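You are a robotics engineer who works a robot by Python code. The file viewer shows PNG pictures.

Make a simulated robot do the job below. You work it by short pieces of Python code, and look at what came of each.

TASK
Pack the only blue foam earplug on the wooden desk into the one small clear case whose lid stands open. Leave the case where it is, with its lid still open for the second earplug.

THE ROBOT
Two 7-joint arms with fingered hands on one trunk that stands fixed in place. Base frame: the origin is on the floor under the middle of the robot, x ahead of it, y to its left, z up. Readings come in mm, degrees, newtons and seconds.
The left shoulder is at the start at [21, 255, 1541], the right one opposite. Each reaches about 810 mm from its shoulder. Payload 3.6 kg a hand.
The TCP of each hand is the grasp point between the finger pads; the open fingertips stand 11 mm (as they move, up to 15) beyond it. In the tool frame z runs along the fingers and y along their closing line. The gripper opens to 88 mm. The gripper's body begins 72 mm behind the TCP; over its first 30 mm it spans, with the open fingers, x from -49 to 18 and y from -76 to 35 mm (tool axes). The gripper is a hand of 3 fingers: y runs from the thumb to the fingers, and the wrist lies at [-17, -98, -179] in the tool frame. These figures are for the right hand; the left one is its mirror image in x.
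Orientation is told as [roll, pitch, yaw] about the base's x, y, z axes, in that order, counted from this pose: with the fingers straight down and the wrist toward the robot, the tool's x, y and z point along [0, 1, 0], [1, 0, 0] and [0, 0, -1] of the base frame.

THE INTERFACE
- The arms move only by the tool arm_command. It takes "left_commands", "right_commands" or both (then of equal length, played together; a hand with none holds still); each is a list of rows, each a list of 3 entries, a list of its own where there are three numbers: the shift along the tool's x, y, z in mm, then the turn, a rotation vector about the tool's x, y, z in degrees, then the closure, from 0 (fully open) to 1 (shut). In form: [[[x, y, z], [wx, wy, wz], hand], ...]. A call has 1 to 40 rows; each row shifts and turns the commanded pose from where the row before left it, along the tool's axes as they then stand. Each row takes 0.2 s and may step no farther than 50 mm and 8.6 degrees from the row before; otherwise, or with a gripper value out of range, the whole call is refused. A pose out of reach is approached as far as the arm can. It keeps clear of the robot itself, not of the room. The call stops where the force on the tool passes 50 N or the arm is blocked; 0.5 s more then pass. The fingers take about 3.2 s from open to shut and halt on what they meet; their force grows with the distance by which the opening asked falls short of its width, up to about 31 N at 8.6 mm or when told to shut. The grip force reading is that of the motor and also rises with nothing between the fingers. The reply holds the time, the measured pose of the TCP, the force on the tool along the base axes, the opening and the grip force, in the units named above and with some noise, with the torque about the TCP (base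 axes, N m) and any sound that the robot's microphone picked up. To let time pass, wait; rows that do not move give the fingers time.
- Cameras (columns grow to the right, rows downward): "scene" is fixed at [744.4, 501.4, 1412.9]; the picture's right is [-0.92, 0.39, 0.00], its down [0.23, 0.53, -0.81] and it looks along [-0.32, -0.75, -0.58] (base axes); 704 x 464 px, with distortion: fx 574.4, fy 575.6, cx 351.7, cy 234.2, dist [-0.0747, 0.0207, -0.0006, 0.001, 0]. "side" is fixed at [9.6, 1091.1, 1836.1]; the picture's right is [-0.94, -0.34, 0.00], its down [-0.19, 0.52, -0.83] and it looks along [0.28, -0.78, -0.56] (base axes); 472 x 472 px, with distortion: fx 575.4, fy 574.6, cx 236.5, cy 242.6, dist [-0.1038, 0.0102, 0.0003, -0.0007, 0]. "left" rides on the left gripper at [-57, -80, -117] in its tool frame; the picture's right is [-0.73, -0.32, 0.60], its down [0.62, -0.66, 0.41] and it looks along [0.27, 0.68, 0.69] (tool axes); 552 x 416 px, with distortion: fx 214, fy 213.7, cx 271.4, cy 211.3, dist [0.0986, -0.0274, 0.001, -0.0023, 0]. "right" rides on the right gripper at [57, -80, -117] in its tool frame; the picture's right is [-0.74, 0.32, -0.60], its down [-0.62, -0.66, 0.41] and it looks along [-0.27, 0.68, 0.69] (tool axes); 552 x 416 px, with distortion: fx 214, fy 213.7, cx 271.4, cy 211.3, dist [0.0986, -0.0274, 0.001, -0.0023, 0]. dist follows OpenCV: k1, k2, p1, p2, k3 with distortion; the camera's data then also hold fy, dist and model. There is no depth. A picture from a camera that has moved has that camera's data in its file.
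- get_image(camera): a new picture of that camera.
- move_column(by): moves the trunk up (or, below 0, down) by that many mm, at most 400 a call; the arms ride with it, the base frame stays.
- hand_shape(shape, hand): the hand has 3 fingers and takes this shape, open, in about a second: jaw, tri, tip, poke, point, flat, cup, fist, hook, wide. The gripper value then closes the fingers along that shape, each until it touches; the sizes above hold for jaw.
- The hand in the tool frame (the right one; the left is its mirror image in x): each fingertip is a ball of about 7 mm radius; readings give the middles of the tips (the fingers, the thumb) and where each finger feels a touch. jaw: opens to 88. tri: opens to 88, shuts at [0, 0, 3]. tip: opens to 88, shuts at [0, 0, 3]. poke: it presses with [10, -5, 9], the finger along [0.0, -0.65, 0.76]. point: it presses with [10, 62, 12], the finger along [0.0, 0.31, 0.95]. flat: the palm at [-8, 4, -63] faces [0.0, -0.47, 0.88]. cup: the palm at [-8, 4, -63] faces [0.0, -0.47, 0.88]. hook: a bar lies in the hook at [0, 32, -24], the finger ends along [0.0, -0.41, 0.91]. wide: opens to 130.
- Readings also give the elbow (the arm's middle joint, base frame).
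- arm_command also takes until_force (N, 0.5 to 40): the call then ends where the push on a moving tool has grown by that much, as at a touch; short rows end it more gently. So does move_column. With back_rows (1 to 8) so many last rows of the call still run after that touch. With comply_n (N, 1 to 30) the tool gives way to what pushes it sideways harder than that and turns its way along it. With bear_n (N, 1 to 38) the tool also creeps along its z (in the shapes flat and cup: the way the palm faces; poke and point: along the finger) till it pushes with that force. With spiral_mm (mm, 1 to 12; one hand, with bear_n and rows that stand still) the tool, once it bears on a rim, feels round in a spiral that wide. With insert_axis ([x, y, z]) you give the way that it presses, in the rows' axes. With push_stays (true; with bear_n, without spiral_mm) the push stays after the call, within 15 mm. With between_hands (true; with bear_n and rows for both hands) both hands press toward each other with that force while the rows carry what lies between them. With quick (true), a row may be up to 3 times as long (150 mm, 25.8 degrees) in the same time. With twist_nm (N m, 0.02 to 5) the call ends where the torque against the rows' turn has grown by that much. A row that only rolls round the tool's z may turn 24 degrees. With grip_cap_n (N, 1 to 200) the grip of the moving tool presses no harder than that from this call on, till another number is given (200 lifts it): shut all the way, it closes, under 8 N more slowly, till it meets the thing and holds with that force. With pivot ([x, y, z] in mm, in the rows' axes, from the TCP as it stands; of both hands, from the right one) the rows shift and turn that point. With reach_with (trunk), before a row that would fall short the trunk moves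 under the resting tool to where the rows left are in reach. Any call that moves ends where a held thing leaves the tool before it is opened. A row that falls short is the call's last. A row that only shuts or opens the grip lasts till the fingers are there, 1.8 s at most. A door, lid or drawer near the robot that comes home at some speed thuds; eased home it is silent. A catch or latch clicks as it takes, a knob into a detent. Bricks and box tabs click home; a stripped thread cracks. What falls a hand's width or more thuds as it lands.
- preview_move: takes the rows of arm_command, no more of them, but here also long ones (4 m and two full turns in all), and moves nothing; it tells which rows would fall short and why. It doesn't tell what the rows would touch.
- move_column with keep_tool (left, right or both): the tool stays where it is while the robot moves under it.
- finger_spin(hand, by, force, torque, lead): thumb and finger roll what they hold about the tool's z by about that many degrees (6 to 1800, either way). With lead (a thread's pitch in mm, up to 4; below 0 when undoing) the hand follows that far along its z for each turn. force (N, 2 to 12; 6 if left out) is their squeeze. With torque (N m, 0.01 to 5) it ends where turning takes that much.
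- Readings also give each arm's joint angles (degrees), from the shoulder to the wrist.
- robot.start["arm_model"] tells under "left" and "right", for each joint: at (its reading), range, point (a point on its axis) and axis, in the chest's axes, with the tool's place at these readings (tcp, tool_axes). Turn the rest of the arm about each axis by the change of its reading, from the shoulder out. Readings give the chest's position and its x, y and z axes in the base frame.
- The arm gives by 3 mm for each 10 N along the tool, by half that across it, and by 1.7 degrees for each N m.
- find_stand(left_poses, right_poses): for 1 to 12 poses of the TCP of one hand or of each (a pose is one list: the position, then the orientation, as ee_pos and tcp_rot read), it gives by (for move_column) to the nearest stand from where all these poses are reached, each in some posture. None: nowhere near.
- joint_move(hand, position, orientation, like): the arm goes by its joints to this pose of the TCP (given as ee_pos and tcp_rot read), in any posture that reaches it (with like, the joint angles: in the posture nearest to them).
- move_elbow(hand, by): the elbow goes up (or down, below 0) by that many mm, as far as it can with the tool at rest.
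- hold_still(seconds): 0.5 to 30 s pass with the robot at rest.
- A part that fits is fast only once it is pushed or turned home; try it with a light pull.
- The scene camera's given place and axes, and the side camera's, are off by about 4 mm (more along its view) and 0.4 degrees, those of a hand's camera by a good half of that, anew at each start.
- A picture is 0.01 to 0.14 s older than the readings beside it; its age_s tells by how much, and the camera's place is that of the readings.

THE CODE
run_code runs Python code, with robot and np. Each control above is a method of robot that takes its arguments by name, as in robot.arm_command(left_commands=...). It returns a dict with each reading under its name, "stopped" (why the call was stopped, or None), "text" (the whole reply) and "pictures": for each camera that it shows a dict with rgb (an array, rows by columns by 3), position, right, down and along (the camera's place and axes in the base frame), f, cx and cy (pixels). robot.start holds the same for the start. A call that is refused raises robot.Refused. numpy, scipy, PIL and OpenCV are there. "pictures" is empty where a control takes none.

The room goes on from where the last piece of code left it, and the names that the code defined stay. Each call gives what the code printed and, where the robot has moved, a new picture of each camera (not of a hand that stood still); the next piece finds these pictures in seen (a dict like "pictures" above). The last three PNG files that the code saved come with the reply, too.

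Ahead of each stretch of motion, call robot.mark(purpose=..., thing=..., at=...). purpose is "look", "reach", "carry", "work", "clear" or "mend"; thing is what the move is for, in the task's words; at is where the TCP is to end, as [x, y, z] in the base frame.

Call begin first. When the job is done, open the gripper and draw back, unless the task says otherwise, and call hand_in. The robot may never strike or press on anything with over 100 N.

Request:
begin()

```text
The code runs in /workdir/runs/start0.
time: 0.0
left_ee_pos: [564.8, 89.3, 1143.9]
left_tcp_rot: [0.0, 0.1, 0.0]
left_ft_force: [0.6, 0.7, 0.3]
left_moment: [0.0, -0.02, -0.01]
left_gripper_width: 87.8
left_grasp_force: 0.1
left_shape: jaw
left_fingertips: [[-10.1, 51.5, 2.5], [9.9, 50.8, 3.5], [0.5, -51.3, 0.7]]
left_joint angles: [44.5, 12.5, -56.2, 73.2, 14.2, -67.5, 50.6]
left_elbow: [248.8, 298.7, 1330.3]
right_ee_pos: [365.1, -307.9, 1049.7]
right_tcp_rot: [0.0, 0.0, 0.1]
right_ft_force: [0.1, -0.5, 0.0]
right_moment: [-0.01, 0.03, -0.03]
right_gripper_width: 87.6
right_grasp_force: 0.0
right_shape: jaw
right_fingertips: [[9.6, 51.3, 3.0], [-10.4, 50.4, 2.7], [-0.1, -50.9, 1.2]]
right_joint angles: [-13.8, 18.5, -2.1, 107.6, 12.1, -55.5, 9.0]
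right_elbow: [-22.5, -355.0, 1245.6]
trunk travel left (down, up): [-682.0, 75.0]
chest position: [3.5, -0.9, 1541.6]
chest axes: [[1.0, -0.0002, -0.0033], [0.0002, 1.0, 0.0005], [0.0033, -0.0005, 1.0]]
at 0 s; pictures: scene, right, left, side
```

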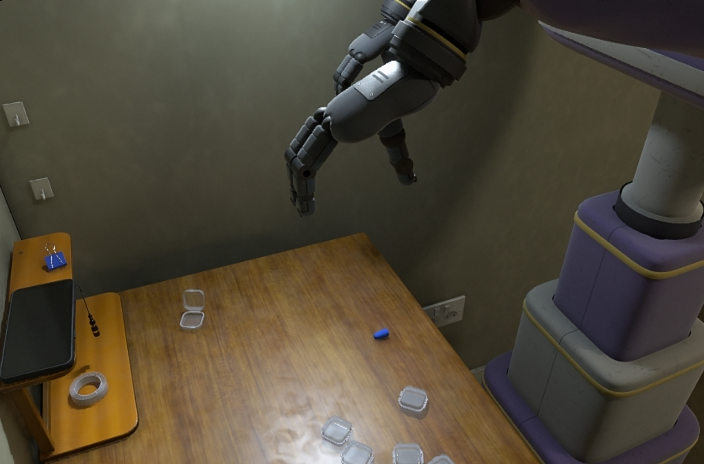

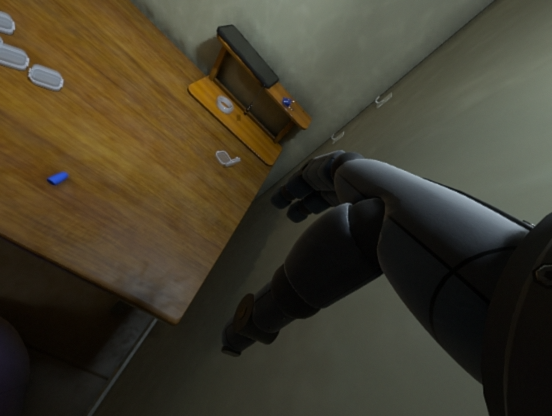

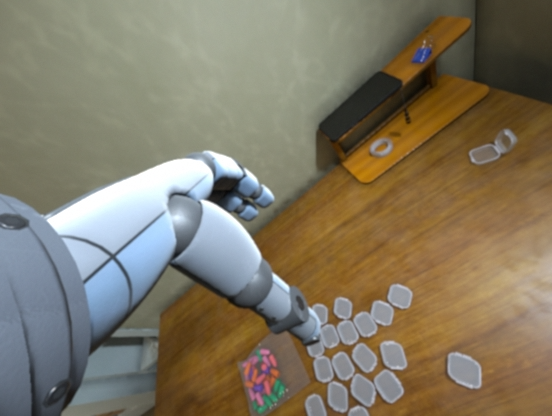

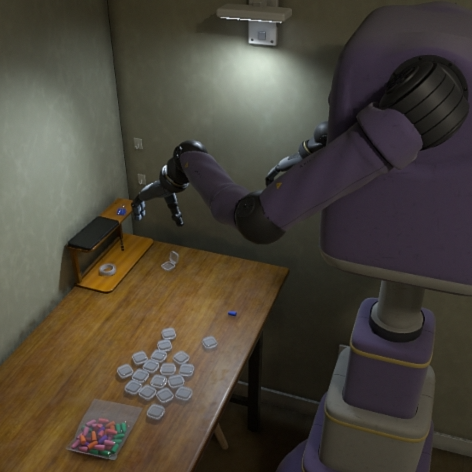

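```python
import cv2, json
from PIL import Image
S=robot.start
print(S.keys())
P0=S['pictures']
for k,v in P0.items():
    print(k,{a:(b if a!='rgb' else b.shape) for a,b in v.items()})
def crop(p,cx,cy,r,name,scale=10,ry=None):
    ry=ry or r
    im=Image.fromarray(p['rgb']).crop((cx-r,cy-ry,cx+r,cy+ry)).resize((2*r*scale,2*ry*scale),Image.BICUBIC)
    if name: im.save(name)
    return im
def mont(ims,name):
    W=sum(i.width for i in ims);H=max(i.height for i in ims)
    M=Image.new('RGB',(W,H));x=0
    for i in ims: M.paste(i,(x,0));x+=i.width
    M.save(name)
mont([crop(P0['scene'],192,310,30,None,10),crop(P0['scene'],381,333,30,None,10)],'a.png')
mont([crop(P0['side'],171,261,20,None,12),crop(P0['left'],492,148,30,None,8),crop(P0['right'],228,158,20,None,12)],'b.png')
mont([crop(P0['side'],232,313,20,None,12),crop(P0['right'],58,178,20,None,12)],'c.png')
print(S['arm_model'])
```

```text
dict_keys(['stopped', 'text', 'time', 'left_ee_pos', 'left_tcp_rot', 'left_ft_force', 'left_moment', 'left_gripper_width', 'left_grasp_force', 'left_shape', 'left_fingertips', 'left_joint angles', 'left_elbow', 'right_ee_pos', 'right_tcp_rot', 'right_ft_force', 'right_moment', 'right_gripper_width', 'right_grasp_force', 'right_shape', 'right_fingertips', 'right_joint angles', 'right_elbow', 'trunk travel left (down, up)', 'chest position', 'chest axes', 'pictures', 'arm_model'])
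scene {'position': array([ 744.4,  501.4, 1412.9]), 'right': array([-0.919 ,  0.3943,  0.    ]), 'down': array([ 0.2291,  0.534 , -0.8139]), 'along': array([-0.3209, -0.7479, -0.5811]), 'f': 574.4, 'cx': 351.7, 'cy': 234.2, 'fy': 575.6, 'dist': array([-0.0747,  0.0207, -0.0006,  0.001 ,  0.    ]), 'model': 'radial', 'age_s': 0.112, 'rgb': (464, 704, 3)}
right {'position': array([ 284. , -251.1, 1165.9]), 'right': array([ 0.3186, -0.7341,  0.5998]), 'down': array([-0.6651, -0.6239, -0.4102]), 'along': array([ 0.6753, -0.2683, -0.687 ]), 'f': 214.0, 'cx': 271.4, 'cy': 211.3, 'fy': 213.7, 'dist': array([ 0.0986, -0.0274,  0.001 , -0.0023,  0.    ]), 'model': 'radial', 'age_s': 0.115, 'rgb': (416, 552, 3)}
left {'position': array([ 486. ,   31.6, 1261.8]), 'right': array([-0.3188, -0.7343, -0.5994]), 'down': array([-0.6647,  0.624 , -0.4109]), 'along': array([ 0.6758,  0.2674, -0.687 ]), 'f': 214.0, 'cx': 271.4, 'cy': 211.3, 'fy': 213.7, 'dist': array([ 0.0986, -0.0274,  0.001 , -0.0023,  0.    ]), 'model': 'radial', 'age_s': 0.102, 'rgb': (416, 552, 3)}
side {'position': array([   9.6, 1091.1, 1836.1]), 'right': array([-0.9401, -0.3408,  0.    ]), 'down': array([-0.1901,  0.5246, -0.8299]), 'along': array([ 0.2828, -0.7802, -0.558 ]), 'f': 575.4, 'cx': 236.5, 'cy': 242.6, 'fy': 574.6, 'dist': array([-0.1038,  0.0102,  0.0003, -0.0007,  0.    ]), 'model': 'radial', 'age_s': 0.123, 'rgb': (472, 472, 3)}
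{'left': {'at': [44.53, 12.54, -56.23, 73.19, 14.22, -67.51, 50.6], 'range': [[-66.0, 170.0], [-23.0, 147.0], [-147.0, 147.0], [2.0, 144.0], [-164.0, 164.0], [-115.0, 115.0], [-172.0, 172.0]], 'point': [[16.9, 187.3, 0.7], [16.9, 255.3, 0.7], [81.1, 275.6, -64.3], [246.2, 299.3, -208.4], [325.3, 246.4, -225.3], [462.0, 106.6, -215.4], [495.3, 106.5, -259.2]], 'axis': [[0.0, -1.0, 0.0005], [0.7115, 0.0003, 0.7027], [-0.686, -0.2167, 0.6946], [-0.5067, -0.5429, -0.6697], [-0.6983, 0.714, -0.0505], [-0.6153, -0.6348, -0.4673], [-0.605, 0.0003, 0.7963]], 'slides': [False, False, False, False, False, False, False], 'tcp': [560.5, 89.7, -394.0], 'tool_axes': [[0.0, 1.0, -0.0003], [1.0, 0.0, 0.0039], [0.0039, -0.0004, -1.0]]}, 'right': {'at': [-13.76, 18.53, -2.07, 107.56, 12.06, -55.55, 8.98], 'range': [[-66.0, 170.0], [-23.0, 147.0], [-147.0, 147.0], [2.0, 144.0], [-164.0, 164.0], [-115.0, 115.0], [-172.0, 172.0]], 'point': [[16.9, -185.9, 0.9], [16.9, -253.9, 0.9], [-4.0, -283.7, -85.3], [-24.6, -352.2, -293.7], [69.0, -348.9, -317.5], [263.0, -323.7, -309.2], [296.3, -323.7, -353.0]], 'axis': [[0.0, -1.0, 0.0005], [-0.9718, 0.0001, 0.2359], [-0.2237, -0.3182, -0.9213], [0.1099, -0.9474, 0.3005], [0.9908, 0.1285, 0.0426], [0.124, -0.9877, 0.0949], [0.6053, -0.0005, -0.796]], 'slides': [False, False, False, False, False, False, False], 'tcp': [361.6, -307.1, -487.7], 'tool_axes': [[0.0002, 1.0, -0.0004], [1.0, -0.0002, 0.0044], [0.0044, -0.0004, -1.0]]}}
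at 0 s; pictures: a.png, b.png, c.png
```

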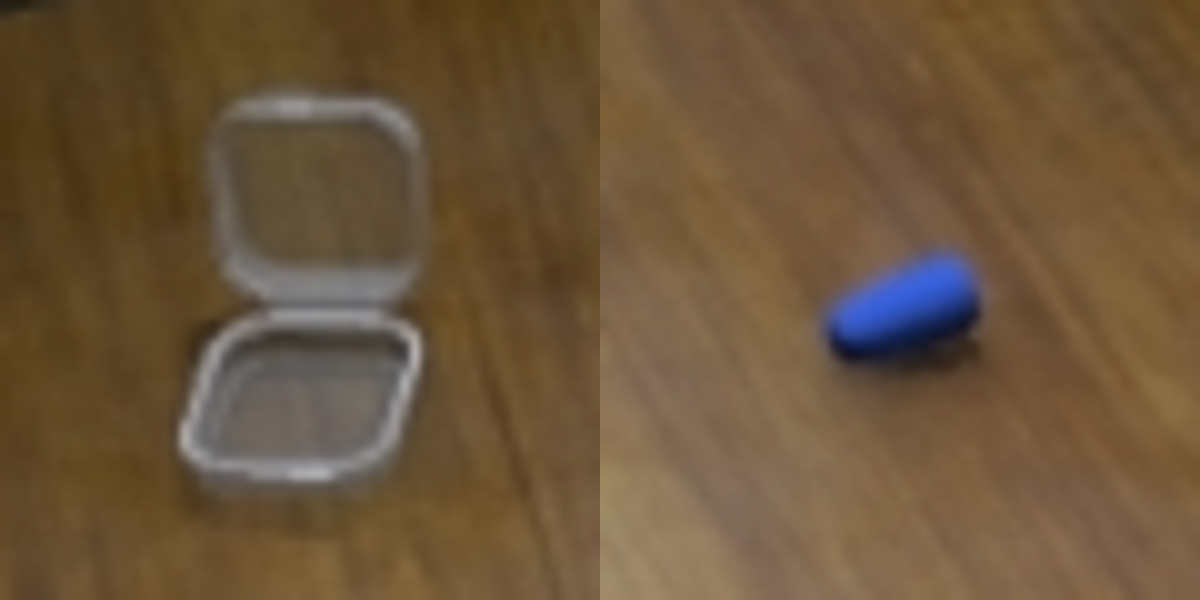

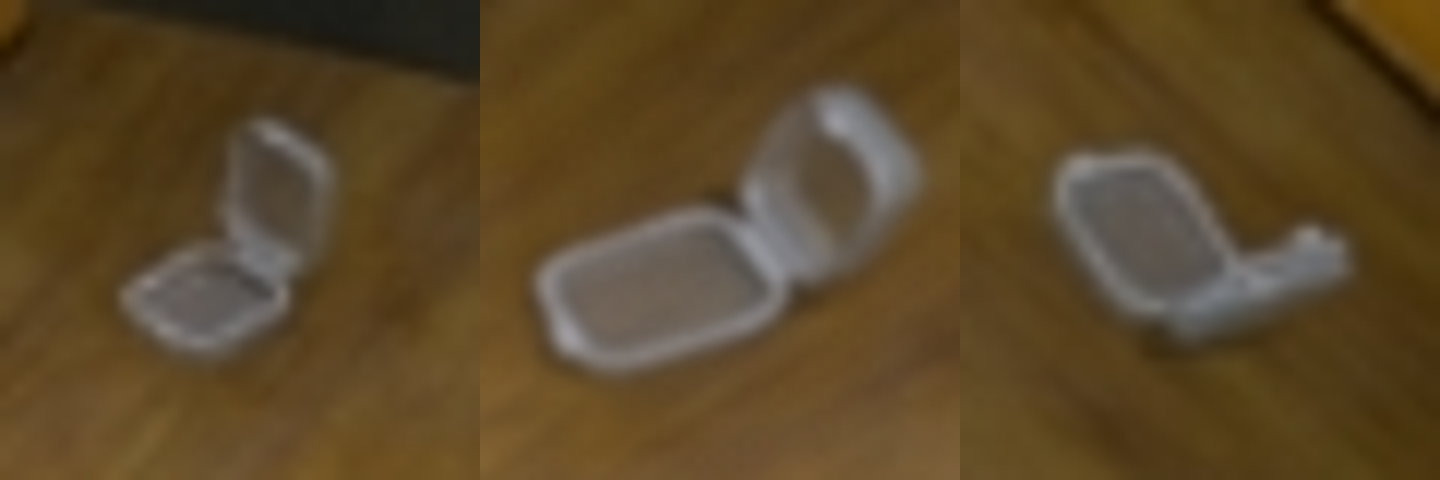

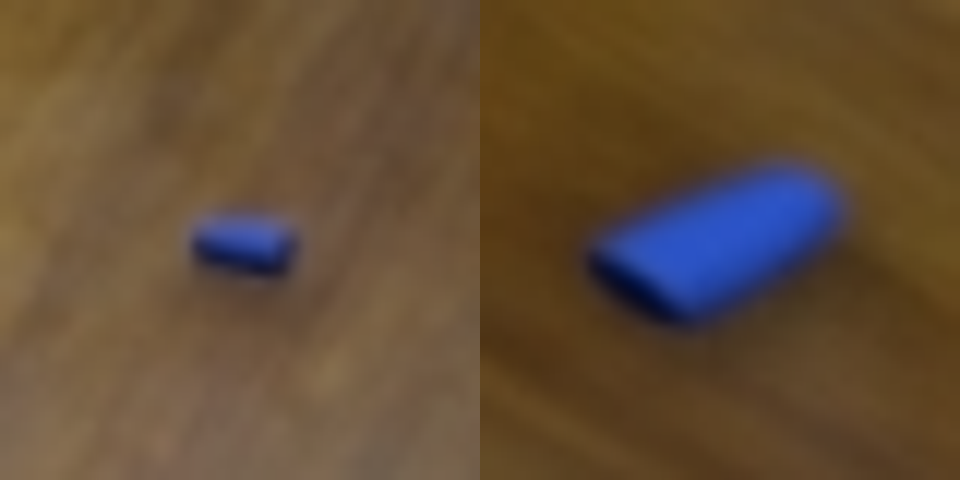

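```python
from scipy.spatial.transform import Rotation as Rot
from scipy.optimize import least_squares
def K(p): return np.array([[p['f'],0,p['cx']],[0,p['fy'],p['cy']],[0,0,1.]])
def Rc(p):
    M=np.array([p['right'],p['down'],p['along']]);u,s,vt=np.linalg.svd(M);return u@vt
def ray(p,uv):
    n=cv2.undistortPointsIter(np.array([[uv]],float),K(p),np.array(p['dist']),None,None,(3,100,1e-10))[0,0]
    d=Rc(p).T@np.array([n[0],n[1],1]);return np.array(p['position']),d/np.linalg.norm(d)
def proj(p,X):
    X=np.atleast_2d(X).astype(float);c=(X-p['position'])@Rc(p).T
    return cv2.projectPoints(c,np.zeros(3),np.zeros(3),K(p),np.array(p['dist']))[0][:,0]
def tri(obs):
    A=np.zeros((3,3));b=np.zeros(3)
    for p,uv in obs:
        o,d=ray(p,uv);M=np.eye(3)-np.outer(d,d);A+=M;b+=M@o
    X=np.linalg.solve(A,b)
    return X,[np.round(proj(p,X)[0]-uv,1) for p,uv in obs]
def onz(p,uv,z):
    o,d=ray(p,uv);return o+d*(z-o[2])/d[2]
def blue(p,c,r=15):
    x0,y0=int(c[0]-r),int(c[1]-r);x0=max(x0,0);y0=max(y0,0)
    a=p['rgb'][y0:y0+2*r,x0:x0+2*r].astype(float)
    m=(a[...,2]-a[...,0])>5
    ys,xs=np.nonzero(m);return np.array([xs.mean()+x0,ys.mean()+y0]),m.sum()
e={k:blue(P0[k],c) for k,c in dict(scene=(381,333),side=(232,313),right=(58,178)).items()}
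print(e)
print(tri([(P0[k],v[0]) for k,v in e.items()]))
import itertools
for a,b in itertools.combinations(e,2): print(a,b,tri([(P0[k],e[k][0]) for k in (a,b)]))
cs=dict(scene=(162+30.2-.5,280+39.4-.5),side=(151+207/12-.5,241+297/12-.5),left=(462+(662-480)/8-.5,118+287/8-.5),right=(208+(1147-960)/12-.5,138+232/12-.5))
print(tri([(P0[k],v) for k,v in cs.items()]))
for a,b in itertools.combinations(cs,2): print(a,b,tri([(P0[k],cs[k]) for k in (a,b)]))
print('corner',tri([(P0['scene'],(364,233)),(P0['side'],(289,268)),(P0['right'],(177,322))]))
for k in P0: Image.fromarray(P0[k]['rgb']).resize((P0[k]['rgb'].shape[1]*2,P0[k]['rgb'].shape[0]*2),Image.BICUBIC).save(k+'.png')
```

```text
{'scene': (array([380.984, 333.408]), np.int64(125)), 'side': (array([232.05555556, 312.88888889]), np.int64(36)), 'right': (array([ 57.47619048, 177.7989418 ]), np.int64(189))}
(array([446.76711877, -75.94520122, 757.3687794 ]), [array([-0.3,  0. ]), array([-0.2, -0.2]), array([-1. ,  0.4])])
scene side (array([446.09208609, -76.08132526, 756.88440065]), [array([0. , 0.1]), array([ 0., -0.])])
scene right (array([447.1598718 , -75.89246129, 757.8970254 ]), [array([-0.5, -0.1]), array([-0.8,  0.1])])
side right (array([447.12274877, -76.12614914, 757.05883814]), [array([-0.3, -0.2]), array([-0.6,  0.5])])
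(array([ 719.70754922, -221.07404655,  761.20547729]), [array([-1.1,  0.8]), array([-0.7, -1.1]), array([2.3, 1.9]), array([-0.1, -0.1])])
scene side (array([ 717.82524665, -222.96978591,  758.27711971]), [array([0.2, 1.1]), array([ 0.2, -0.5])])
scene left (array([ 719.49131616, -216.36215123,  769.12176109]), [array([-1.2, -0.9]), array([0. , 1.3])])
scene right (array([ 717.91480992, -221.31152803,  762.40641479]), [array([-0.1, -0.1]), array([-0.1,  0. ])])
side left (array([ 724.7182283 , -226.46228369,  753.68812518]), [array([-1.2, -0.4]), array([2.4, 1. ])])
side right (array([ 718.60160926, -220.90464475,  759.4605422 ]), [array([-0.3, -0.5]), array([-0.6,  0.4])])
left right (array([ 725.26146297, -222.21672094,  758.07806313]), [array([-0.1,  1.1]), array([ 0.8, -0.2])])
corner (array([ 355.90123225, -347.12695504,  750.79571899]), [array([-1. , -0.4]), array([-0.7, -0.1]), array([-2.3,  2.3])])
at 0 s; pictures: right.png, left.png, side.png
```

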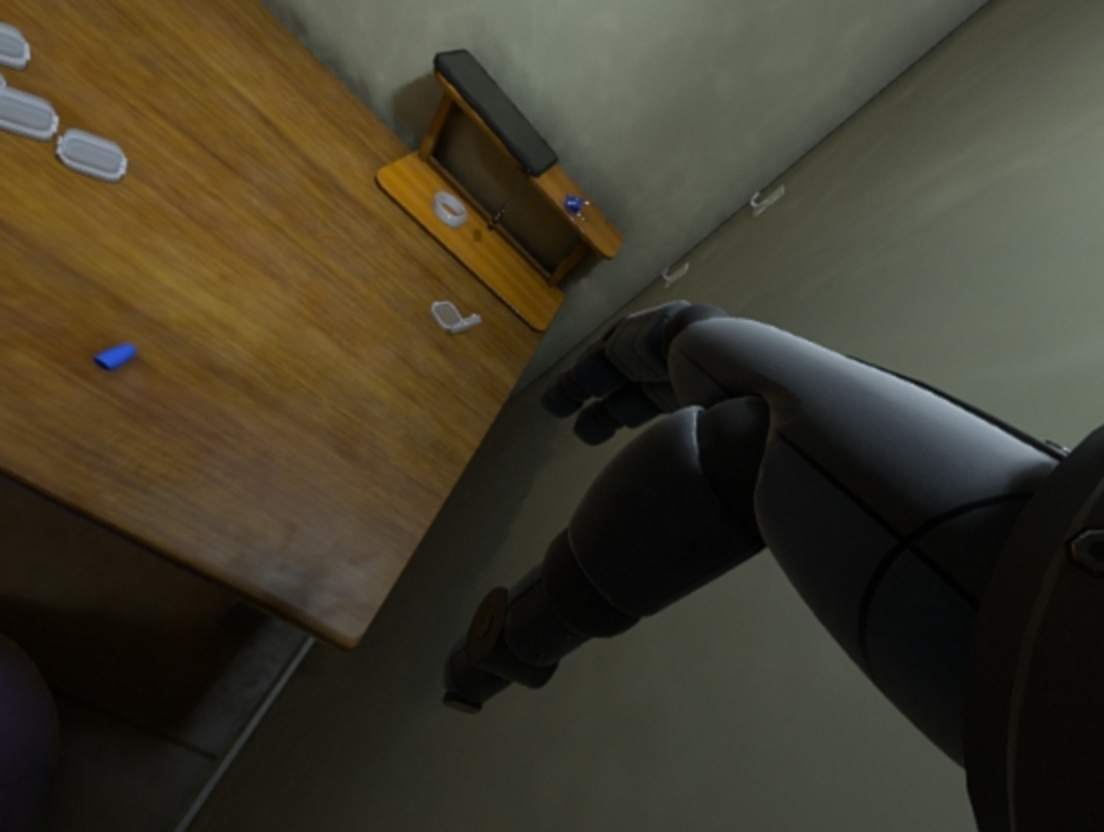

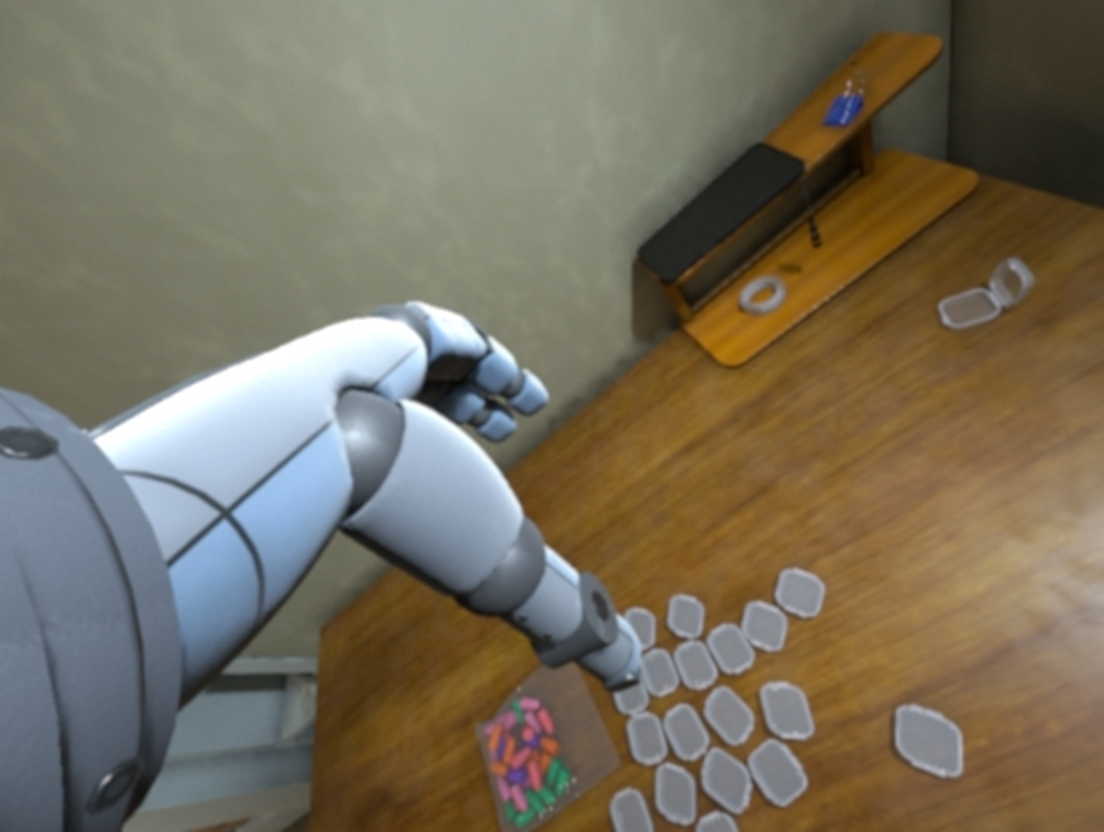

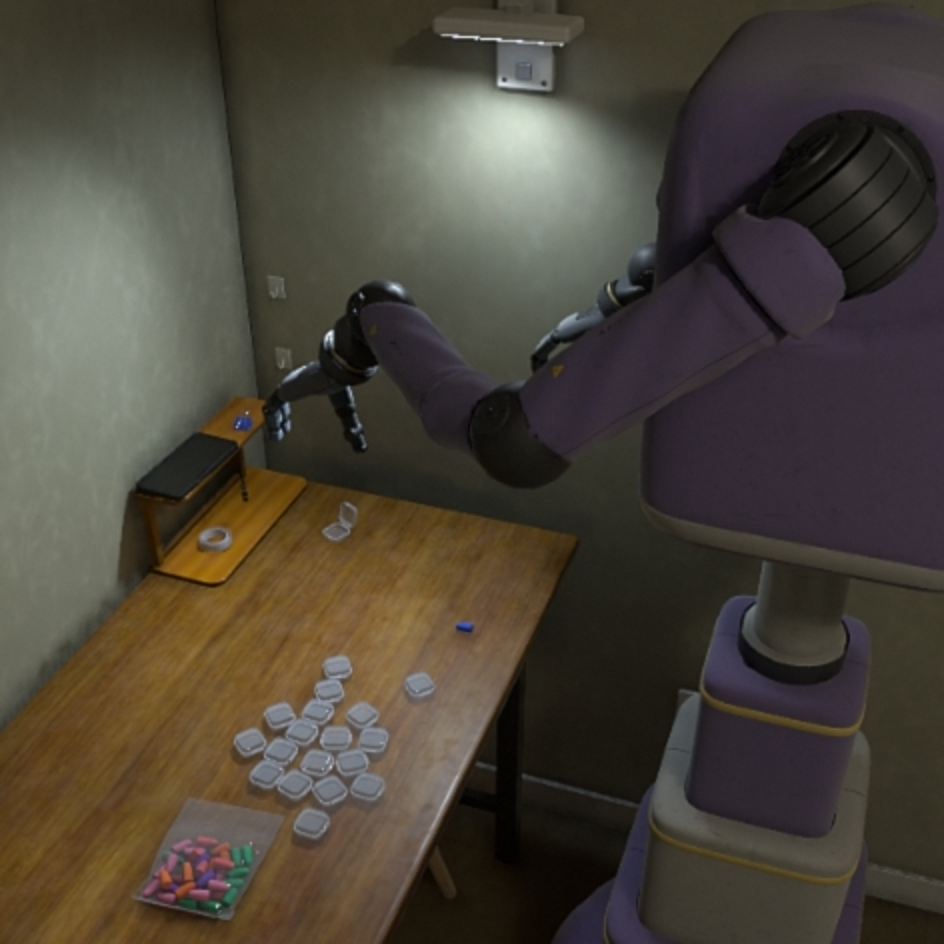

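```python
def getavg(cam,n=6):
    ps=[]
    for i in range(n):
        r=robot.get_image(camera=cam); ps.append(r['pictures'][cam])
    p=dict(ps[-1]); p['rgb']=np.mean([q['rgb'].astype(float) for q in ps],0).round().astype(np.uint8)
    for k in ('position','right','down','along'): p[k]=np.mean([q[k] for q in ps],0)
    return p
A0={k:getavg(k) for k in P0}
def rect(p,c,z,r=40,s=6):
    n=2*r*s
    j,i=np.meshgrid(np.arange(n),np.arange(n))
    X=np.stack([c[0]+r-(i+.5)/s,c[1]+r-(j+.5)/s,np.full(i.shape,z)],-1).reshape(-1,3)
    uv=proj(p,X).reshape(n,n,2).astype(np.float32)
    im=cv2.remap(p['rgb'],uv[...,0],uv[...,1],cv2.INTER_CUBIC)
    for k in range(0,n,10*s):
        im[k,::4]=(0,255,0);im[::4,k]=(0,255,0)
    return Image.fromarray(im)
mont([rect(A0[k],(720,-220),760,40,5) for k in A0],'a.png')
mont([rect(A0[k],(447,-76),757,30,6) for k in ('scene','right','side')],'b.png')
print('hook1',tri([(A0['scene'],(15,114)),(A0['side'],(138,144)),(A0['right'],(383,100))]))
print('hook2',tri([(A0['scene'],(41,188)),(A0['side'],(141,179)),(A0['right'],(338,137))]))
print('clip',tri([(A0['scene'],(55,261)),(A0['side'],(121,212)),(A0['right'],(287,102)),(A0['left'],(422,55))]))
print('shelf base edge',onz(A0['scene'],(120,295),760),onz(A0['scene'],(138,422),760))
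print('phone corner',tri([(A0['scene'],(74,281)),(A0['left'],(402,83))]))
print('top shelf corner',tri([(A0['scene'],(69,234)),(A0['left'],(470,20))]))
```

```text
hook1 (array([ 898.32967066, -420.60560966, 1069.54406888]), [array([1.1, 1.7]), array([-0.1, -1.5]), array([-1.1,  0.3])])
hook2 (array([ 899.6107504 , -421.97893295,  940.16300395]), [array([0.1, 1.4]), array([ 0.2, -1.4]), array([-1. ,  0.2])])
clip (array([ 887.86847075, -254.36117215,  907.72097098]), [array([-0.7,  1.2]), array([-0.3, -1.6]), array([-0.8, -0.1]), array([1.6, 1. ])])
shelf base edge [ 822.21464282 -330.93336971  760.        ] [824.12965885 -50.35481654 760.        ]
phone corner (array([ 861.45699829, -191.34147075,  914.36972448]), [array([-0.8, -1. ]), array([-0.,  1.])])
top shelf corner (array([ 867.36910788, -321.7574744 ,  911.87645371]), [array([-1.5, -2.3]), array([-0.4,  3. ])])
at 0 s; pictures: a.png, b.png
```

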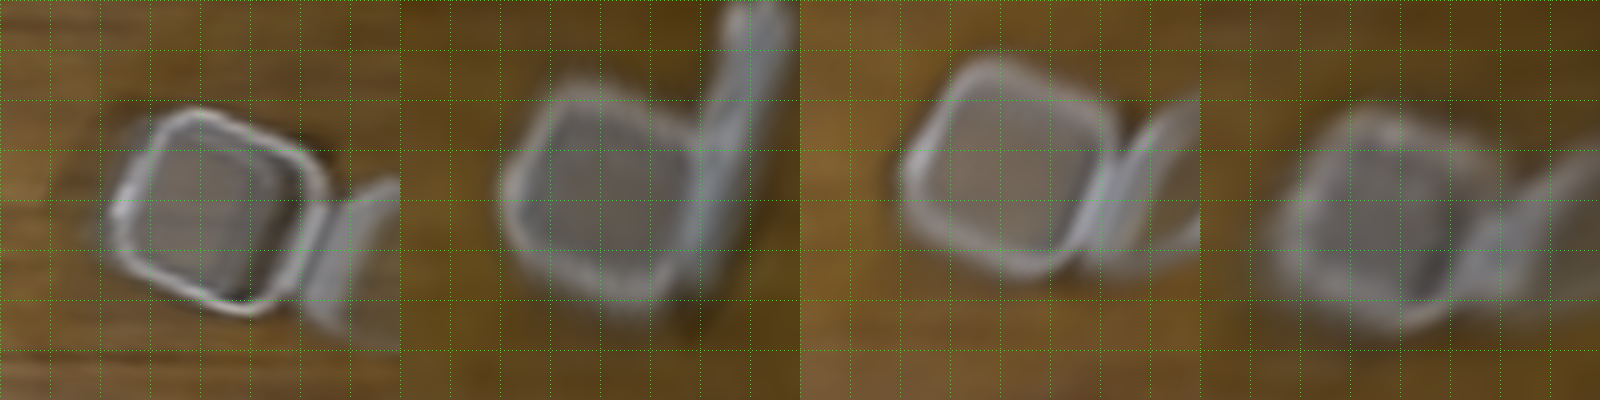

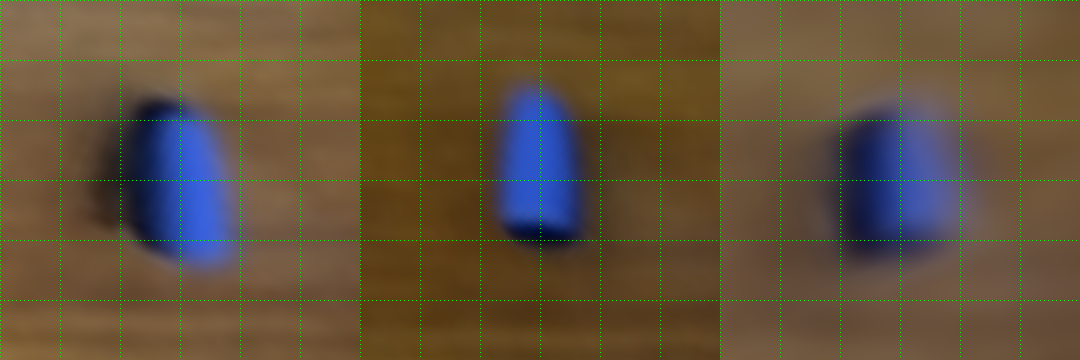

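```python
for z in (0,60,100):
    print('skirting',z,onz(A0['right'],(155,322),z).round(),onz(A0['right'],(90,413),z).round(),onz(A0['side'],(240,384),z).round(),onz(A0['side'],(315,404),z).round(),onz(A0['side'],(460,440),z).round())
print('desk right edge',onz(A0['scene'],(364,233),751).round(),onz(A0['scene'],(125,291),751).round())
print('desk front edge',onz(A0['scene'],(540,460),751).round())
print('lid top',tri([(A0['scene'],(162+30-.5,280+10.5-.5)),(A0['side'],(151+275/12-.5,241+132/12-.5)),(A0['right'],(208+(1308-960)/12-.5,138+238/12-.5))]))
for poses in ([[447,-76,760,0,0,93]],[[719,-221,770,0,0,-22]],[[719,-221,770,0,0,23]],[[719,-221,770,0,0,-67]],[[447,-76,760,0,0,93],[447,-76,840,0,0,93],[719,-221,770,0,0,-22],[719,-221,840,0,0,-22]]):
    try:
        r=robot.find_stand(right_poses=poses);print(poses,r['text'])
    except Exception as ex: print(ex)
```

```text
skirting 0 [ 460. -442.    0.] [ 170. -436.    0.] [ 563. -478.    0.] [ 239. -479.    0.] [-337. -485.    0.]
skirting 60 [ 451. -432.   60.] [ 176. -426.   60.] [ 545. -427.   60.] [ 232. -427.   60.] [-326. -434.   60.]
skirting 100 [ 445. -425.  100.] [ 179. -420.  100.] [ 532. -392.  100.] [ 227. -393.  100.] [-318. -399.  100.]
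desk right edge [ 355. -345.  751.] [ 814. -350.  751.]
desk front edge [353. 207. 751.]
lid top (array([ 707.38550355, -247.01903216,  798.96691474]), [array([-0.1,  0.5]), array([-0.1, -0.7]), array([-0.6,  0.3])])
[[447, -76, 760, 0, 0, 93]] by: -400.0
[[719, -221, 770, 0, 0, -22]] by: -600.0
[[719, -221, 770, 0, 0, 23]] by: -600.0
[[719, -221, 770, 0, 0, -67]] by: -600.0
[[447, -76, 760, 0, 0, 93], [447, -76, 840, 0, 0, 93], [719, -221, 770, 0, 0, -22], [719, -221, 840, 0, 0, -22]] by: -600.0
at 0 s; pictures: scene, side
```

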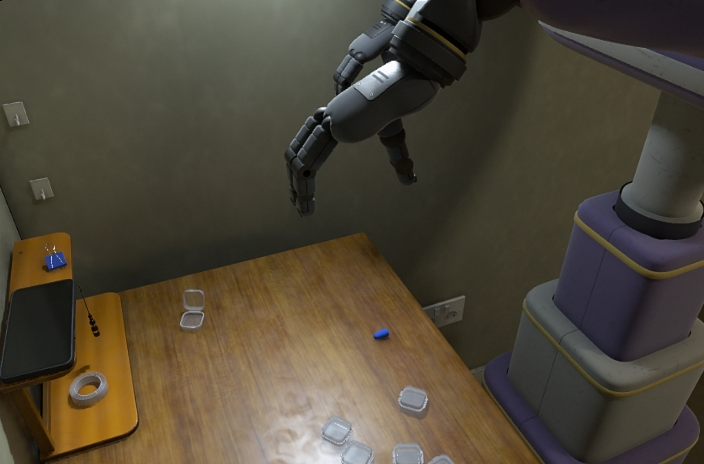

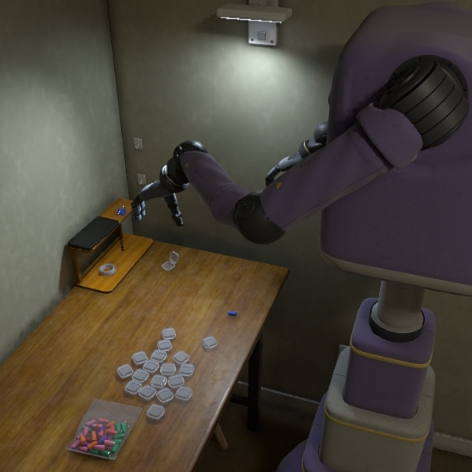

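```python
R0=np.array([[0,1,0],[1,0,0],[0,0,-1.]]).T
def Rof(rpy): return Rot.from_euler('xyz',rpy,degrees=True).as_matrix()@R0
def rpyof(R): return Rot.from_matrix(R@R0.T).as_euler('xyz',degrees=True)
def Ryt(yaw,tilt=0): return Rof([0,-tilt,yaw])
AM=S['arm_model']
def fk(q,side='right'):
    m=AM[side];R=np.eye(3);t=np.zeros(3);pts=[]
    for i in range(7):
        a=np.array(m['axis'][i]);a/=np.linalg.norm(a);p=np.array(m['point'][i])
        pts.append(R@p+t)
        Ri=Rot.from_rotvec(a*np.radians(q[i]-m['at'][i])).as_matrix()
        t=t+R@(p-Ri@p);R=R@Ri
    return R@np.array(m['tcp'])+t,R@np.array(m['tool_axes']).T,np.array(pts)
C0=np.array(S['chest position']);CA=np.array(S['chest axes']).T
def ik(pos,R,by,q0,ey=None,side='right'):
    rg=np.array(AM[side]['range']);c=C0+[0,0,by]
    def f(q):
        p,Rq,pts=fk(q,side)
        r=list(CA@p+c-pos)+list(200*Rot.from_matrix(CA@Rq@R.T).as_rotvec())+list(0.003*(q-np.array(q0)))
        if ey is not None: r.append(0.05*((CA@pts[3]+c)[1]-ey))
        return r
    s=least_squares(f,np.clip(q0,rg[:,0]+.1,rg[:,1]-.1),bounds=(rg[:,0],rg[:,1]))
    return s.x.round(1),np.linalg.norm(s.fun[:6]).round(1),(CA@fk(s.x,side)[2][3]+c).round()
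q=S['right_joint angles']
print(Ryt(0,15))
for pos,R,by in [((447,-76,1050),Ryt(93),0),((447,-76,1050),Ryt(93),-180),((447,-76,830),Ryt(93),-400),((447,-76,760),Ryt(93),-400),((447,-76,760),Ryt(93),-520),((580,-150,860),Ryt(35,6),-400),((719,-221,930),Ryt(-22,12),-400),((719,-221,810),Ryt(-22,12),-520),((719,-221,770),Ryt(-22,12),-520)]:
    for ey in (-250,-320):
        r=ik(np.array(pos),R,by,q,ey);print(pos,by,ey,r)
    q=r[0]
ql=S['left_joint angles']
for by in (-100,-200,-300,-400,-520):
    r=ik(np.array(S['left_ee_pos']),Ryt(0),by,ql,None,'left');ql=r[0];print('L',by,r)
def rows_from(p,R,poses):
    rows=[]
    for p2,R2,g in poses:
        rows.append([(R.T@(np.array(p2)-p)).tolist(),np.degrees(Rot.from_matrix(R.T@R2).as_rotvec()).tolist(),float(g)]);p=np.array(p2);R=R2
    return rows
def slerp(Ra,Rb,s): return Ra@Rot.from_rotvec(s*Rot.from_matrix(Ra.T@Rb).as_rotvec()).as_matrix()
p=np.array(S['right_ee_pos']);R=Rof(S['right_tcp_rot'])
pl=[(p+(np.array([447,-76,1050])-p)*s,slerp(R,Ryt(93),s),0.5) for s in np.linspace(0,1,13)[1:]]
r=robot.preview_move(right_commands=rows_from(p,R,pl));print(r)
```

```text
[[ 0.          0.96592583  0.25881905]
 [ 1.          0.          0.        ]
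 [ 0.          0.25881905 -0.96592583]]
(447, -76, 1050) 0 -250 (array([ 28.9,   1. , -20.5,  58. ,  47.3, -77.8, -81.9]), np.float64(0.0), array([ 195., -250., 1282.]))
(447, -76, 1050) 0 -320 (array([ 43.4,  16.7, -64.5,  57.9,  84.2, -56.8, -71.7]), np.float64(0.0), array([ 240., -319., 1328.]))
(447, -76, 1050) -180 -250 (array([  33.1,    0.6,  -15.8,   87.2,   47.1, -104.3,  -61. ]), np.float64(0.0), array([ 214., -250., 1116.]))
(447, -76, 1050) -180 -320 (array([ 40. ,  15.1, -35. ,  87.2,  65.5, -89.9, -51.4]), np.float64(0.0), array([ 235., -320., 1143.]))
(447, -76, 830) -400 -250 (array([  33. ,    0.6,  -15.8,   87.2,   47.1, -104.3,  -61. ]), np.float64(0.0), array([ 214., -250.,  896.]))
(447, -76, 830) -400 -320 (array([ 40. ,  15.1, -35. ,  87.2,  65.4, -89.9, -51.4]), np.float64(0.0), array([ 235., -320.,  923.]))
(447, -76, 760) -400 -250 (array([ 28.9,   0.6, -16.4,  79.4,  44.7, -95.5, -69.1]), np.float64(0.0), array([ 196., -250.,  883.]))
(447, -76, 760) -400 -320 (array([ 36.8,  15.4, -39.1,  79.4,  65. , -80.8, -58.7]), np.float64(0.0), array([ 221., -320.,  911.]))
(447, -76, 760) -520 -250 (array([  37.4,    0.6,  -15.6,   90.7,   50. , -109.6,  -55.1]), np.float64(0.0), array([ 232., -250.,  791.]))
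(447, -76, 760) -520 -320 (array([ 44.1,  15. , -33.5,  90.7,  67.7, -95. , -46.1]), np.float64(0.0), array([ 250., -320.,  819.]))
(580, -150, 860) -400 -250 (array([ 36.9,  -0.5,  -3.9,  82.9,  22.7, -81.5, -26.4]), np.float64(0.0), array([ 231., -250.,  910.]))
(580, -150, 860) -400 -320 (array([ 40.4,  14.1, -22.7,  82.9,  36.9, -73.4, -12.1]), np.float64(0.0), array([ 239., -320.,  927.]))
(719, -221, 930) -400 -250 (array([ 64. ,   1.1, -21.5,  45.3,  -9. , -66.9,  38.8]), np.float64(0.0), array([ 313., -250., 1029.]))
(719, -221, 930) -400 -320 (array([ 83.8,  15. , -88.7,  45.4,  41.8, -59.4,  66.8]), np.float64(0.1), array([ 328., -307., 1109.]))
(719, -221, 810) -520 -250 (array([ 64. ,   1.1, -21.7,  45.3,  -8.9, -66.9,  38.9]), np.float64(0.0), array([ 313., -250.,  910.]))
(719, -221, 810) -520 -320 (array([ 84.3,  15. , -89.9,  45.4,  42.7, -59. ,  67.2]), np.float64(0.1), array([ 328., -307.,  991.]))
(719, -221, 770) -520 -250 (array([  97.1,    4.2, -147. ,   41.6,   84.8,  -37.1,   81.7]), np.float64(0.0), array([ 333., -262., 1036.]))
(719, -221, 770) -520 -320 (array([ 80.3,  13.3, -90. ,  41.8,  40. , -55.3,  68.7]), np.float64(0.1), array([ 326., -298.,  970.]))
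L -100 (array([ 51. ,  14.4, -52.8,  83.9,  20. , -81.5,  48.5]), np.float64(0.0), array([ 271.,  310., 1262.]))
L -200 (array([ 59.8,  13.7, -48.8,  88.4,  25.8, -93.7,  46.5]), np.float64(0.0), array([ 296.,  307., 1204.]))
L -300 (array([  70.7,   11.1,  -44.7,   86.5,   31.2, -103.3,   44.1]), np.float64(0.0), array([ 320.,  294., 1159.]))
L -400 (array([  83.7,    7.3,  -41.2,   77.7,   35.3, -109.5,   40.5]), np.float64(0.0), array([ 333.,  275., 1130.]))
L -520 (array([ 102.8,    0.9,  -38.7,   55.5,   37.8, -110.4,   32.7]), np.float64(0.0), array([ 320.,  241., 1113.]))
{'stopped': None, 'text': 'every row is in reach\nright fingertips at the last pose, as now bent (base frame): [[435.0, -26.0, 1048.0], [455.0, -25.0, 1048.0], [450.0, -127.0, 1050.0]]', 'every row is in reach': '', 'right fingertips at the last pose, as now bent (base frame)': [[435.0, -26.0, 1048.0], [455.0, -25.0, 1048.0], [450.0, -127.0, 1050.0]], 'pictures': {}}
at 0 s; pictures: scene, side
```

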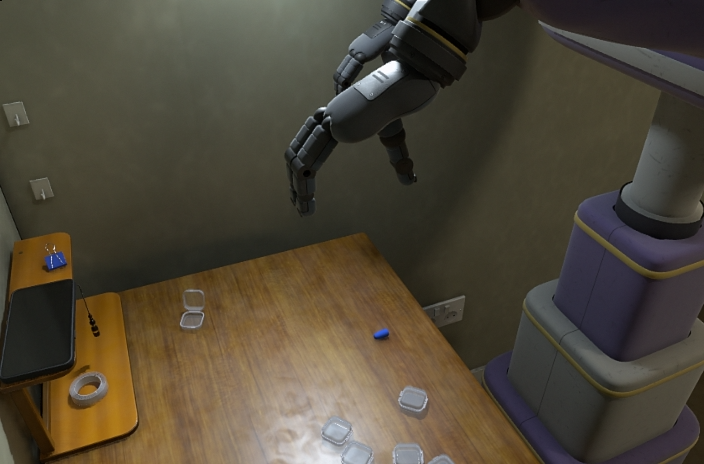

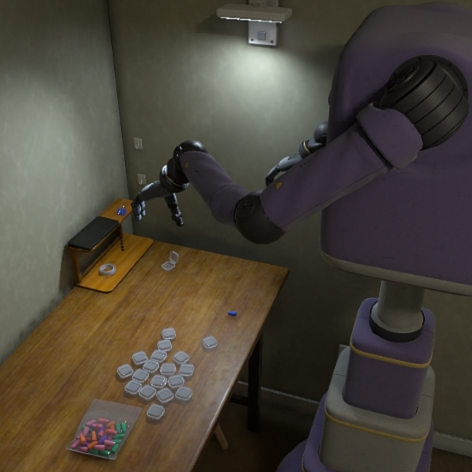

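```python
def show(r):
    print('stopped',r['stopped'])
    for k in r:
        if k.startswith('right') or k in('time','left_ee_pos','left_elbow','chest position') or 'sound' in k: print(' ',k,r[k])
q0=np.array(S['right_joint angles'])
q1,err,el=ik(np.array([447,-76,1060]),Ryt(93),0,[35,8,-40,58,65,-70,-78],-285);print(q1,err,el)
for s in np.linspace(0,1,6):
    p_,R_,pts=fk(q0+(q1-q0)*s);print((CA@p_+C0).round(),(CA@pts[3]+C0).round(),rpyof(CA@R_).round())
robot.mark(purpose='reach',thing='blue foam earplug',at=[447,-76,762])
r=robot.hand_shape(shape='tip',hand='right');print(r['text'])
r=robot.joint_move(hand='right',position=[447,-76,1060],orientation=[0,0,93],like=q1.tolist());show(r)
```

```text
[ 32.6   8.7 -36.   60.6  60.6 -72.1 -74.8] 0.0 [ 207. -285. 1293.]
[ 363. -307. 1053.] [ -22. -353. 1248.] [ 0. -0. -0.]
[ 382. -246. 1032.] [  25. -339. 1241.] [ 2.  4. 18.]
[ 399. -188. 1025.] [  73. -326. 1242.] [ 4.  6. 37.]
[ 415. -140. 1029.] [ 121. -312. 1251.] [ 5.  5. 56.]
[ 430. -102. 1041.] [ 166. -299. 1268.] [ 3.  2. 75.]
[ 447.  -76. 1060.] [ 207. -285. 1293.] [ 0. -0. 93.]
time: 0.9
left_ee_pos: [564.5, 89.6, 1144.0]
left_tcp_rot: [0.1, 0.1, 0.0]
left_ft_force: [-0.6, 0.8, -0.1]
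left_moment: [-0.02, 0.03, 0.0]
left_gripper_width: 87.8
left_grasp_force: 0.1
left_shape: jaw
left_fingertips: [[-10.1, 51.5, 2.5], [9.9, 50.8, 3.5], [0.5, -51.3, 0.7]]
left_joint angles: [44.5, 12.6, -56.2, 73.3, 14.3, -67.6, 50.6]
left_elbow: [248.8, 298.7, 1330.3]
right_ee_pos: [365.4, -308.0, 1049.4]
right_tcp_rot: [0.1, 0.0, 0.1]
right_ft_force: [0.3, 0.8, 0.5]
right_moment: [-0.02, 0.0, 0.02]
right_gripper_width: 87.6
right_grasp_force: 0.0
right_shape: tip
right_fingertips: [[9.6, 51.3, 3.0], [-10.4, 50.4, 2.7], [-0.1, -50.9, 1.2]]
right_joint angles: [-13.7, 18.5, -2.1, 107.5, 12.1, -55.6, 9.0]
right_elbow: [-22.5, -355.0, 1245.6]
trunk travel left (down, up): [-682.0, 75.0]
chest position: [3.5, -0.9, 1541.6]
chest axes: [[1.0, 0.0, -0.0033], [0.0, 1.0, 0.0005], [0.0033, -0.0005, 1.0]]
stopped None
  time 4.1
  left_ee_pos [566.0, 89.4, 1142.7]
  left_elbow [249.3, 299.2, 1333.6]
  right_ee_pos [447.2, -75.0, 1061.5]
  right_tcp_rot [0.2, 0.1, 92.9]
  right_ft_force [-0.1, 0.2, 0.0]
  right_moment [0.01, 0.0, 0.0]
  right_gripper_width 87.6
  right_grasp_force 0.2
  right_shape tip
  right_fingertips [[9.6, 51.3, 3.0], [-10.4, 50.4, 2.7], [-0.1, -50.9, 1.2]]
  right_joint angles [32.2, 9.2, -36.1, 62.3, 60.4, -72.7, -73.6]
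  right_elbow [205.3, -289.2, 1287.7]
  chest position [6.0, -0.0, 1540.5]
at 4 s; pictures: scene, right, side
```

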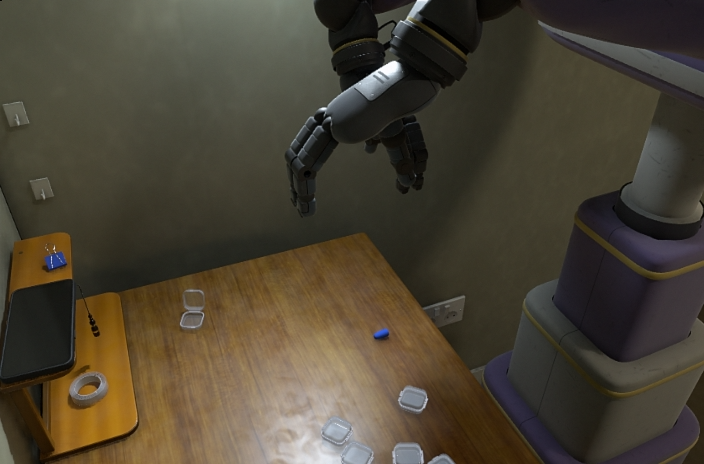

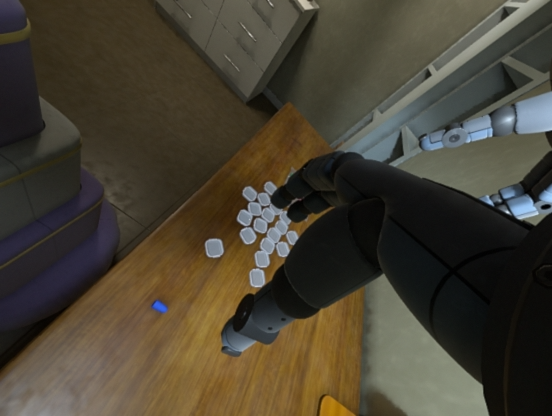

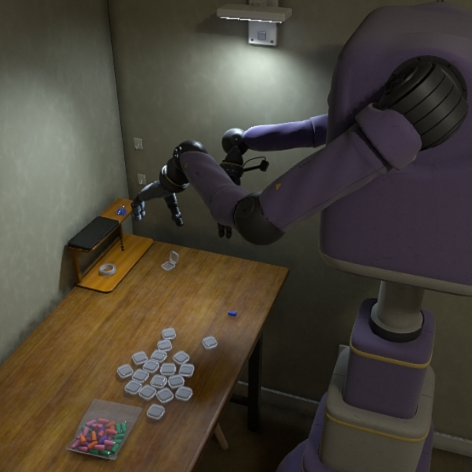

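```python
A1={'right':getavg('right',4)}
b1=blue(A1['right'],(160,306));print(b1,onz(A1['right'],b1[0],757))
r=robot.move_column(by=-240,keep_tool='left');show(r)
A2={k:getavg(k,4) for k in ('right','scene','side')}
uv=proj(A2['right'],[447,-76,757])[0];b2=blue(A2['right'],uv,30);print(uv,b2,onz(A2['right'],b2[0],757))
print(tri([(A0['right'],e['right'][0]),(A1['right'],b1[0]),(A2['right'],b2[0])]))
print(tri([(A0['scene'],e['scene'][0]),(A2['right'],b2[0])]))
```

```text
(array([159.05844156, 306.34415584]), np.int64(154)) [449.69828031 -72.92399175 757.        ]
stopped None
  time 8.1
  left_ee_pos [565.3, 90.4, 1144.1]
  left_elbow [318.4, 306.9, 1175.4]
  right_ee_pos [446.9, -76.0, 820.4]
  right_tcp_rot [0.2, 0.1, 92.9]
  right_ft_force [-0.8, -0.5, 0.0]
  right_moment [0.0, 0.01, 0.0]
  right_gripper_width 87.6
  right_grasp_force 0.1
  right_shape tip
  right_fingertips [[9.6, 51.3, 3.0], [-10.4, 50.4, 2.7], [-0.1, -50.9, 1.2]]
  right_joint angles [31.5, 10.8, -36.2, 68.2, 59.5, -73.2, -70.9]
  right_elbow [206.4, -298.2, 1040.7]
  chest position [19.9, -0.8, 1301.6]
[225.13493102 275.00549943] (array([228.5234375 , 272.98958333]), np.int64(384)) [448.7344494  -72.68903413 757.        ]
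(array([450.09926614, -72.27398078, 752.70578756]), [array([-1.2, -0.8]), array([-0.2,  0.1]), array([-0.8,  1.5])])
(array([447.62951586, -73.8499996 , 759.7915738 ]), [array([-0.2, -0. ]), array([-0.2, -0.3])])
at 8 s; pictures: scene, right, side
```

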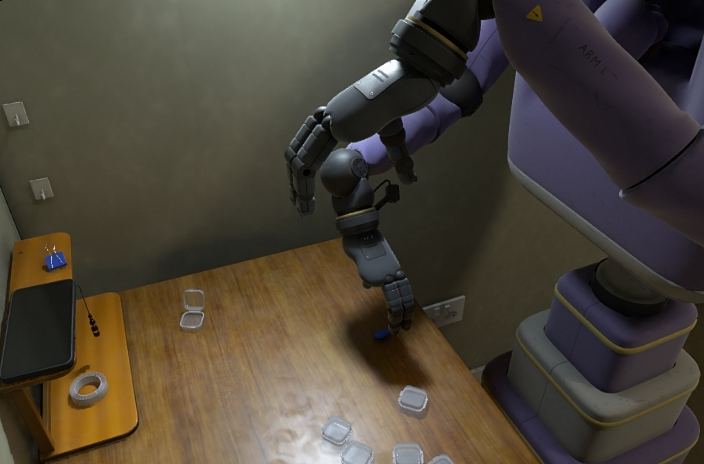

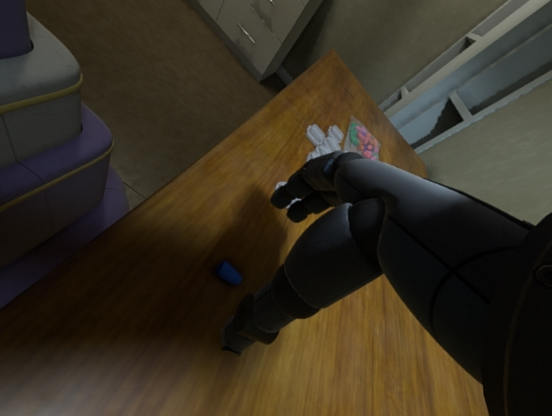

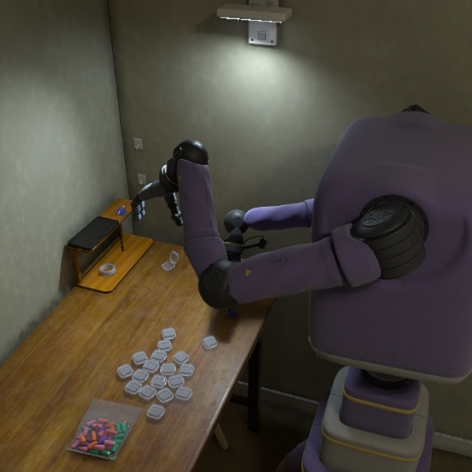

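```python
r2=r
def gam(p,g=0.55):
    q=dict(p);q['rgb']=(255*(p['rgb']/255.)**g).astype(np.uint8);return q
def overlay(p,c,rad,scale,pts=(),circ=(),g=0.55,lines=()):
    c=[int(c[0]),int(c[1])]
    im=np.array(crop(gam(p,g),c[0],c[1],rad,None,scale))
    def T(uv): return np.round((uv-np.array([c[0]-rad,c[1]-rad])+.5)*scale).astype(np.int32)
    for X in pts: cv2.drawMarker(im,tuple(int(a) for a in T(proj(p,X)[0])),(255,0,0),cv2.MARKER_CROSS,10,1)
    for X,rr in circ:
        d=X-p['position'];d/=np.linalg.norm(d);a=np.cross(d,[0.1,0.2,1]);a/=np.linalg.norm(a);b=np.cross(d,a)
        t=np.linspace(0,6.283,40)[:,None];cv2.polylines(im,[T(proj(p,X+rr*(a*np.cos(t)+b*np.sin(t))))],True,(0,255,0),1)
    for L in lines: cv2.polylines(im,[T(proj(p,L))],False,(255,255,0),1)
    return Image.fromarray(im)
def tips(r): return np.array(r['right_fingertips'])@Rof(r['right_tcp_rot']).T+np.array(r['right_ee_pos'])
tp=tips(r2)
mont([overlay(A2['right'],(255,270),100,4,[np.array([447,-76,757])],[(t,7) for t in tp]),overlay(A2['scene'],(392,315),40,10,[np.array([447,-76,757])],[(t,7) for t in tp])],'a.png')
def rectbig(p,z=751,s=1.0,x0=340,x1=840,y0=-360,y1=400):
    j,i=np.meshgrid(np.arange(int((y1-y0)*s)),np.arange(int((x1-x0)*s)))
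    X=np.stack([x1-i/s,y1-j/s,np.full(i.shape,z)],-1).reshape(-1,3)
    c=(X-p['position'])@Rc(p).T
    ok=(c[:,2]>0)&(np.hypot(c[:,0],c[:,1])/np.abs(c[:,2])<1.7)
    uv=proj(p,X);uv[~ok]=-100;uv=uv.reshape(*i.shape,2).astype(np.float32)
    return cv2.remap(p['rgb'],uv[...,0],uv[...,1],cv2.INTER_CUBIC)
ims=[rectbig(gam(p,.8)) for p in (A0['scene'],A0['right'],A1['right'],A2['right'])]
Image.fromarray(np.vstack([np.hstack(ims[:2]),np.hstack(ims[2:])])).save('b.png')
rect(gam(A2['right']),(447,-76),757,30,10).save('c.png')
```

```text
at 8 s; pictures: a.png, b.png, c.png
```

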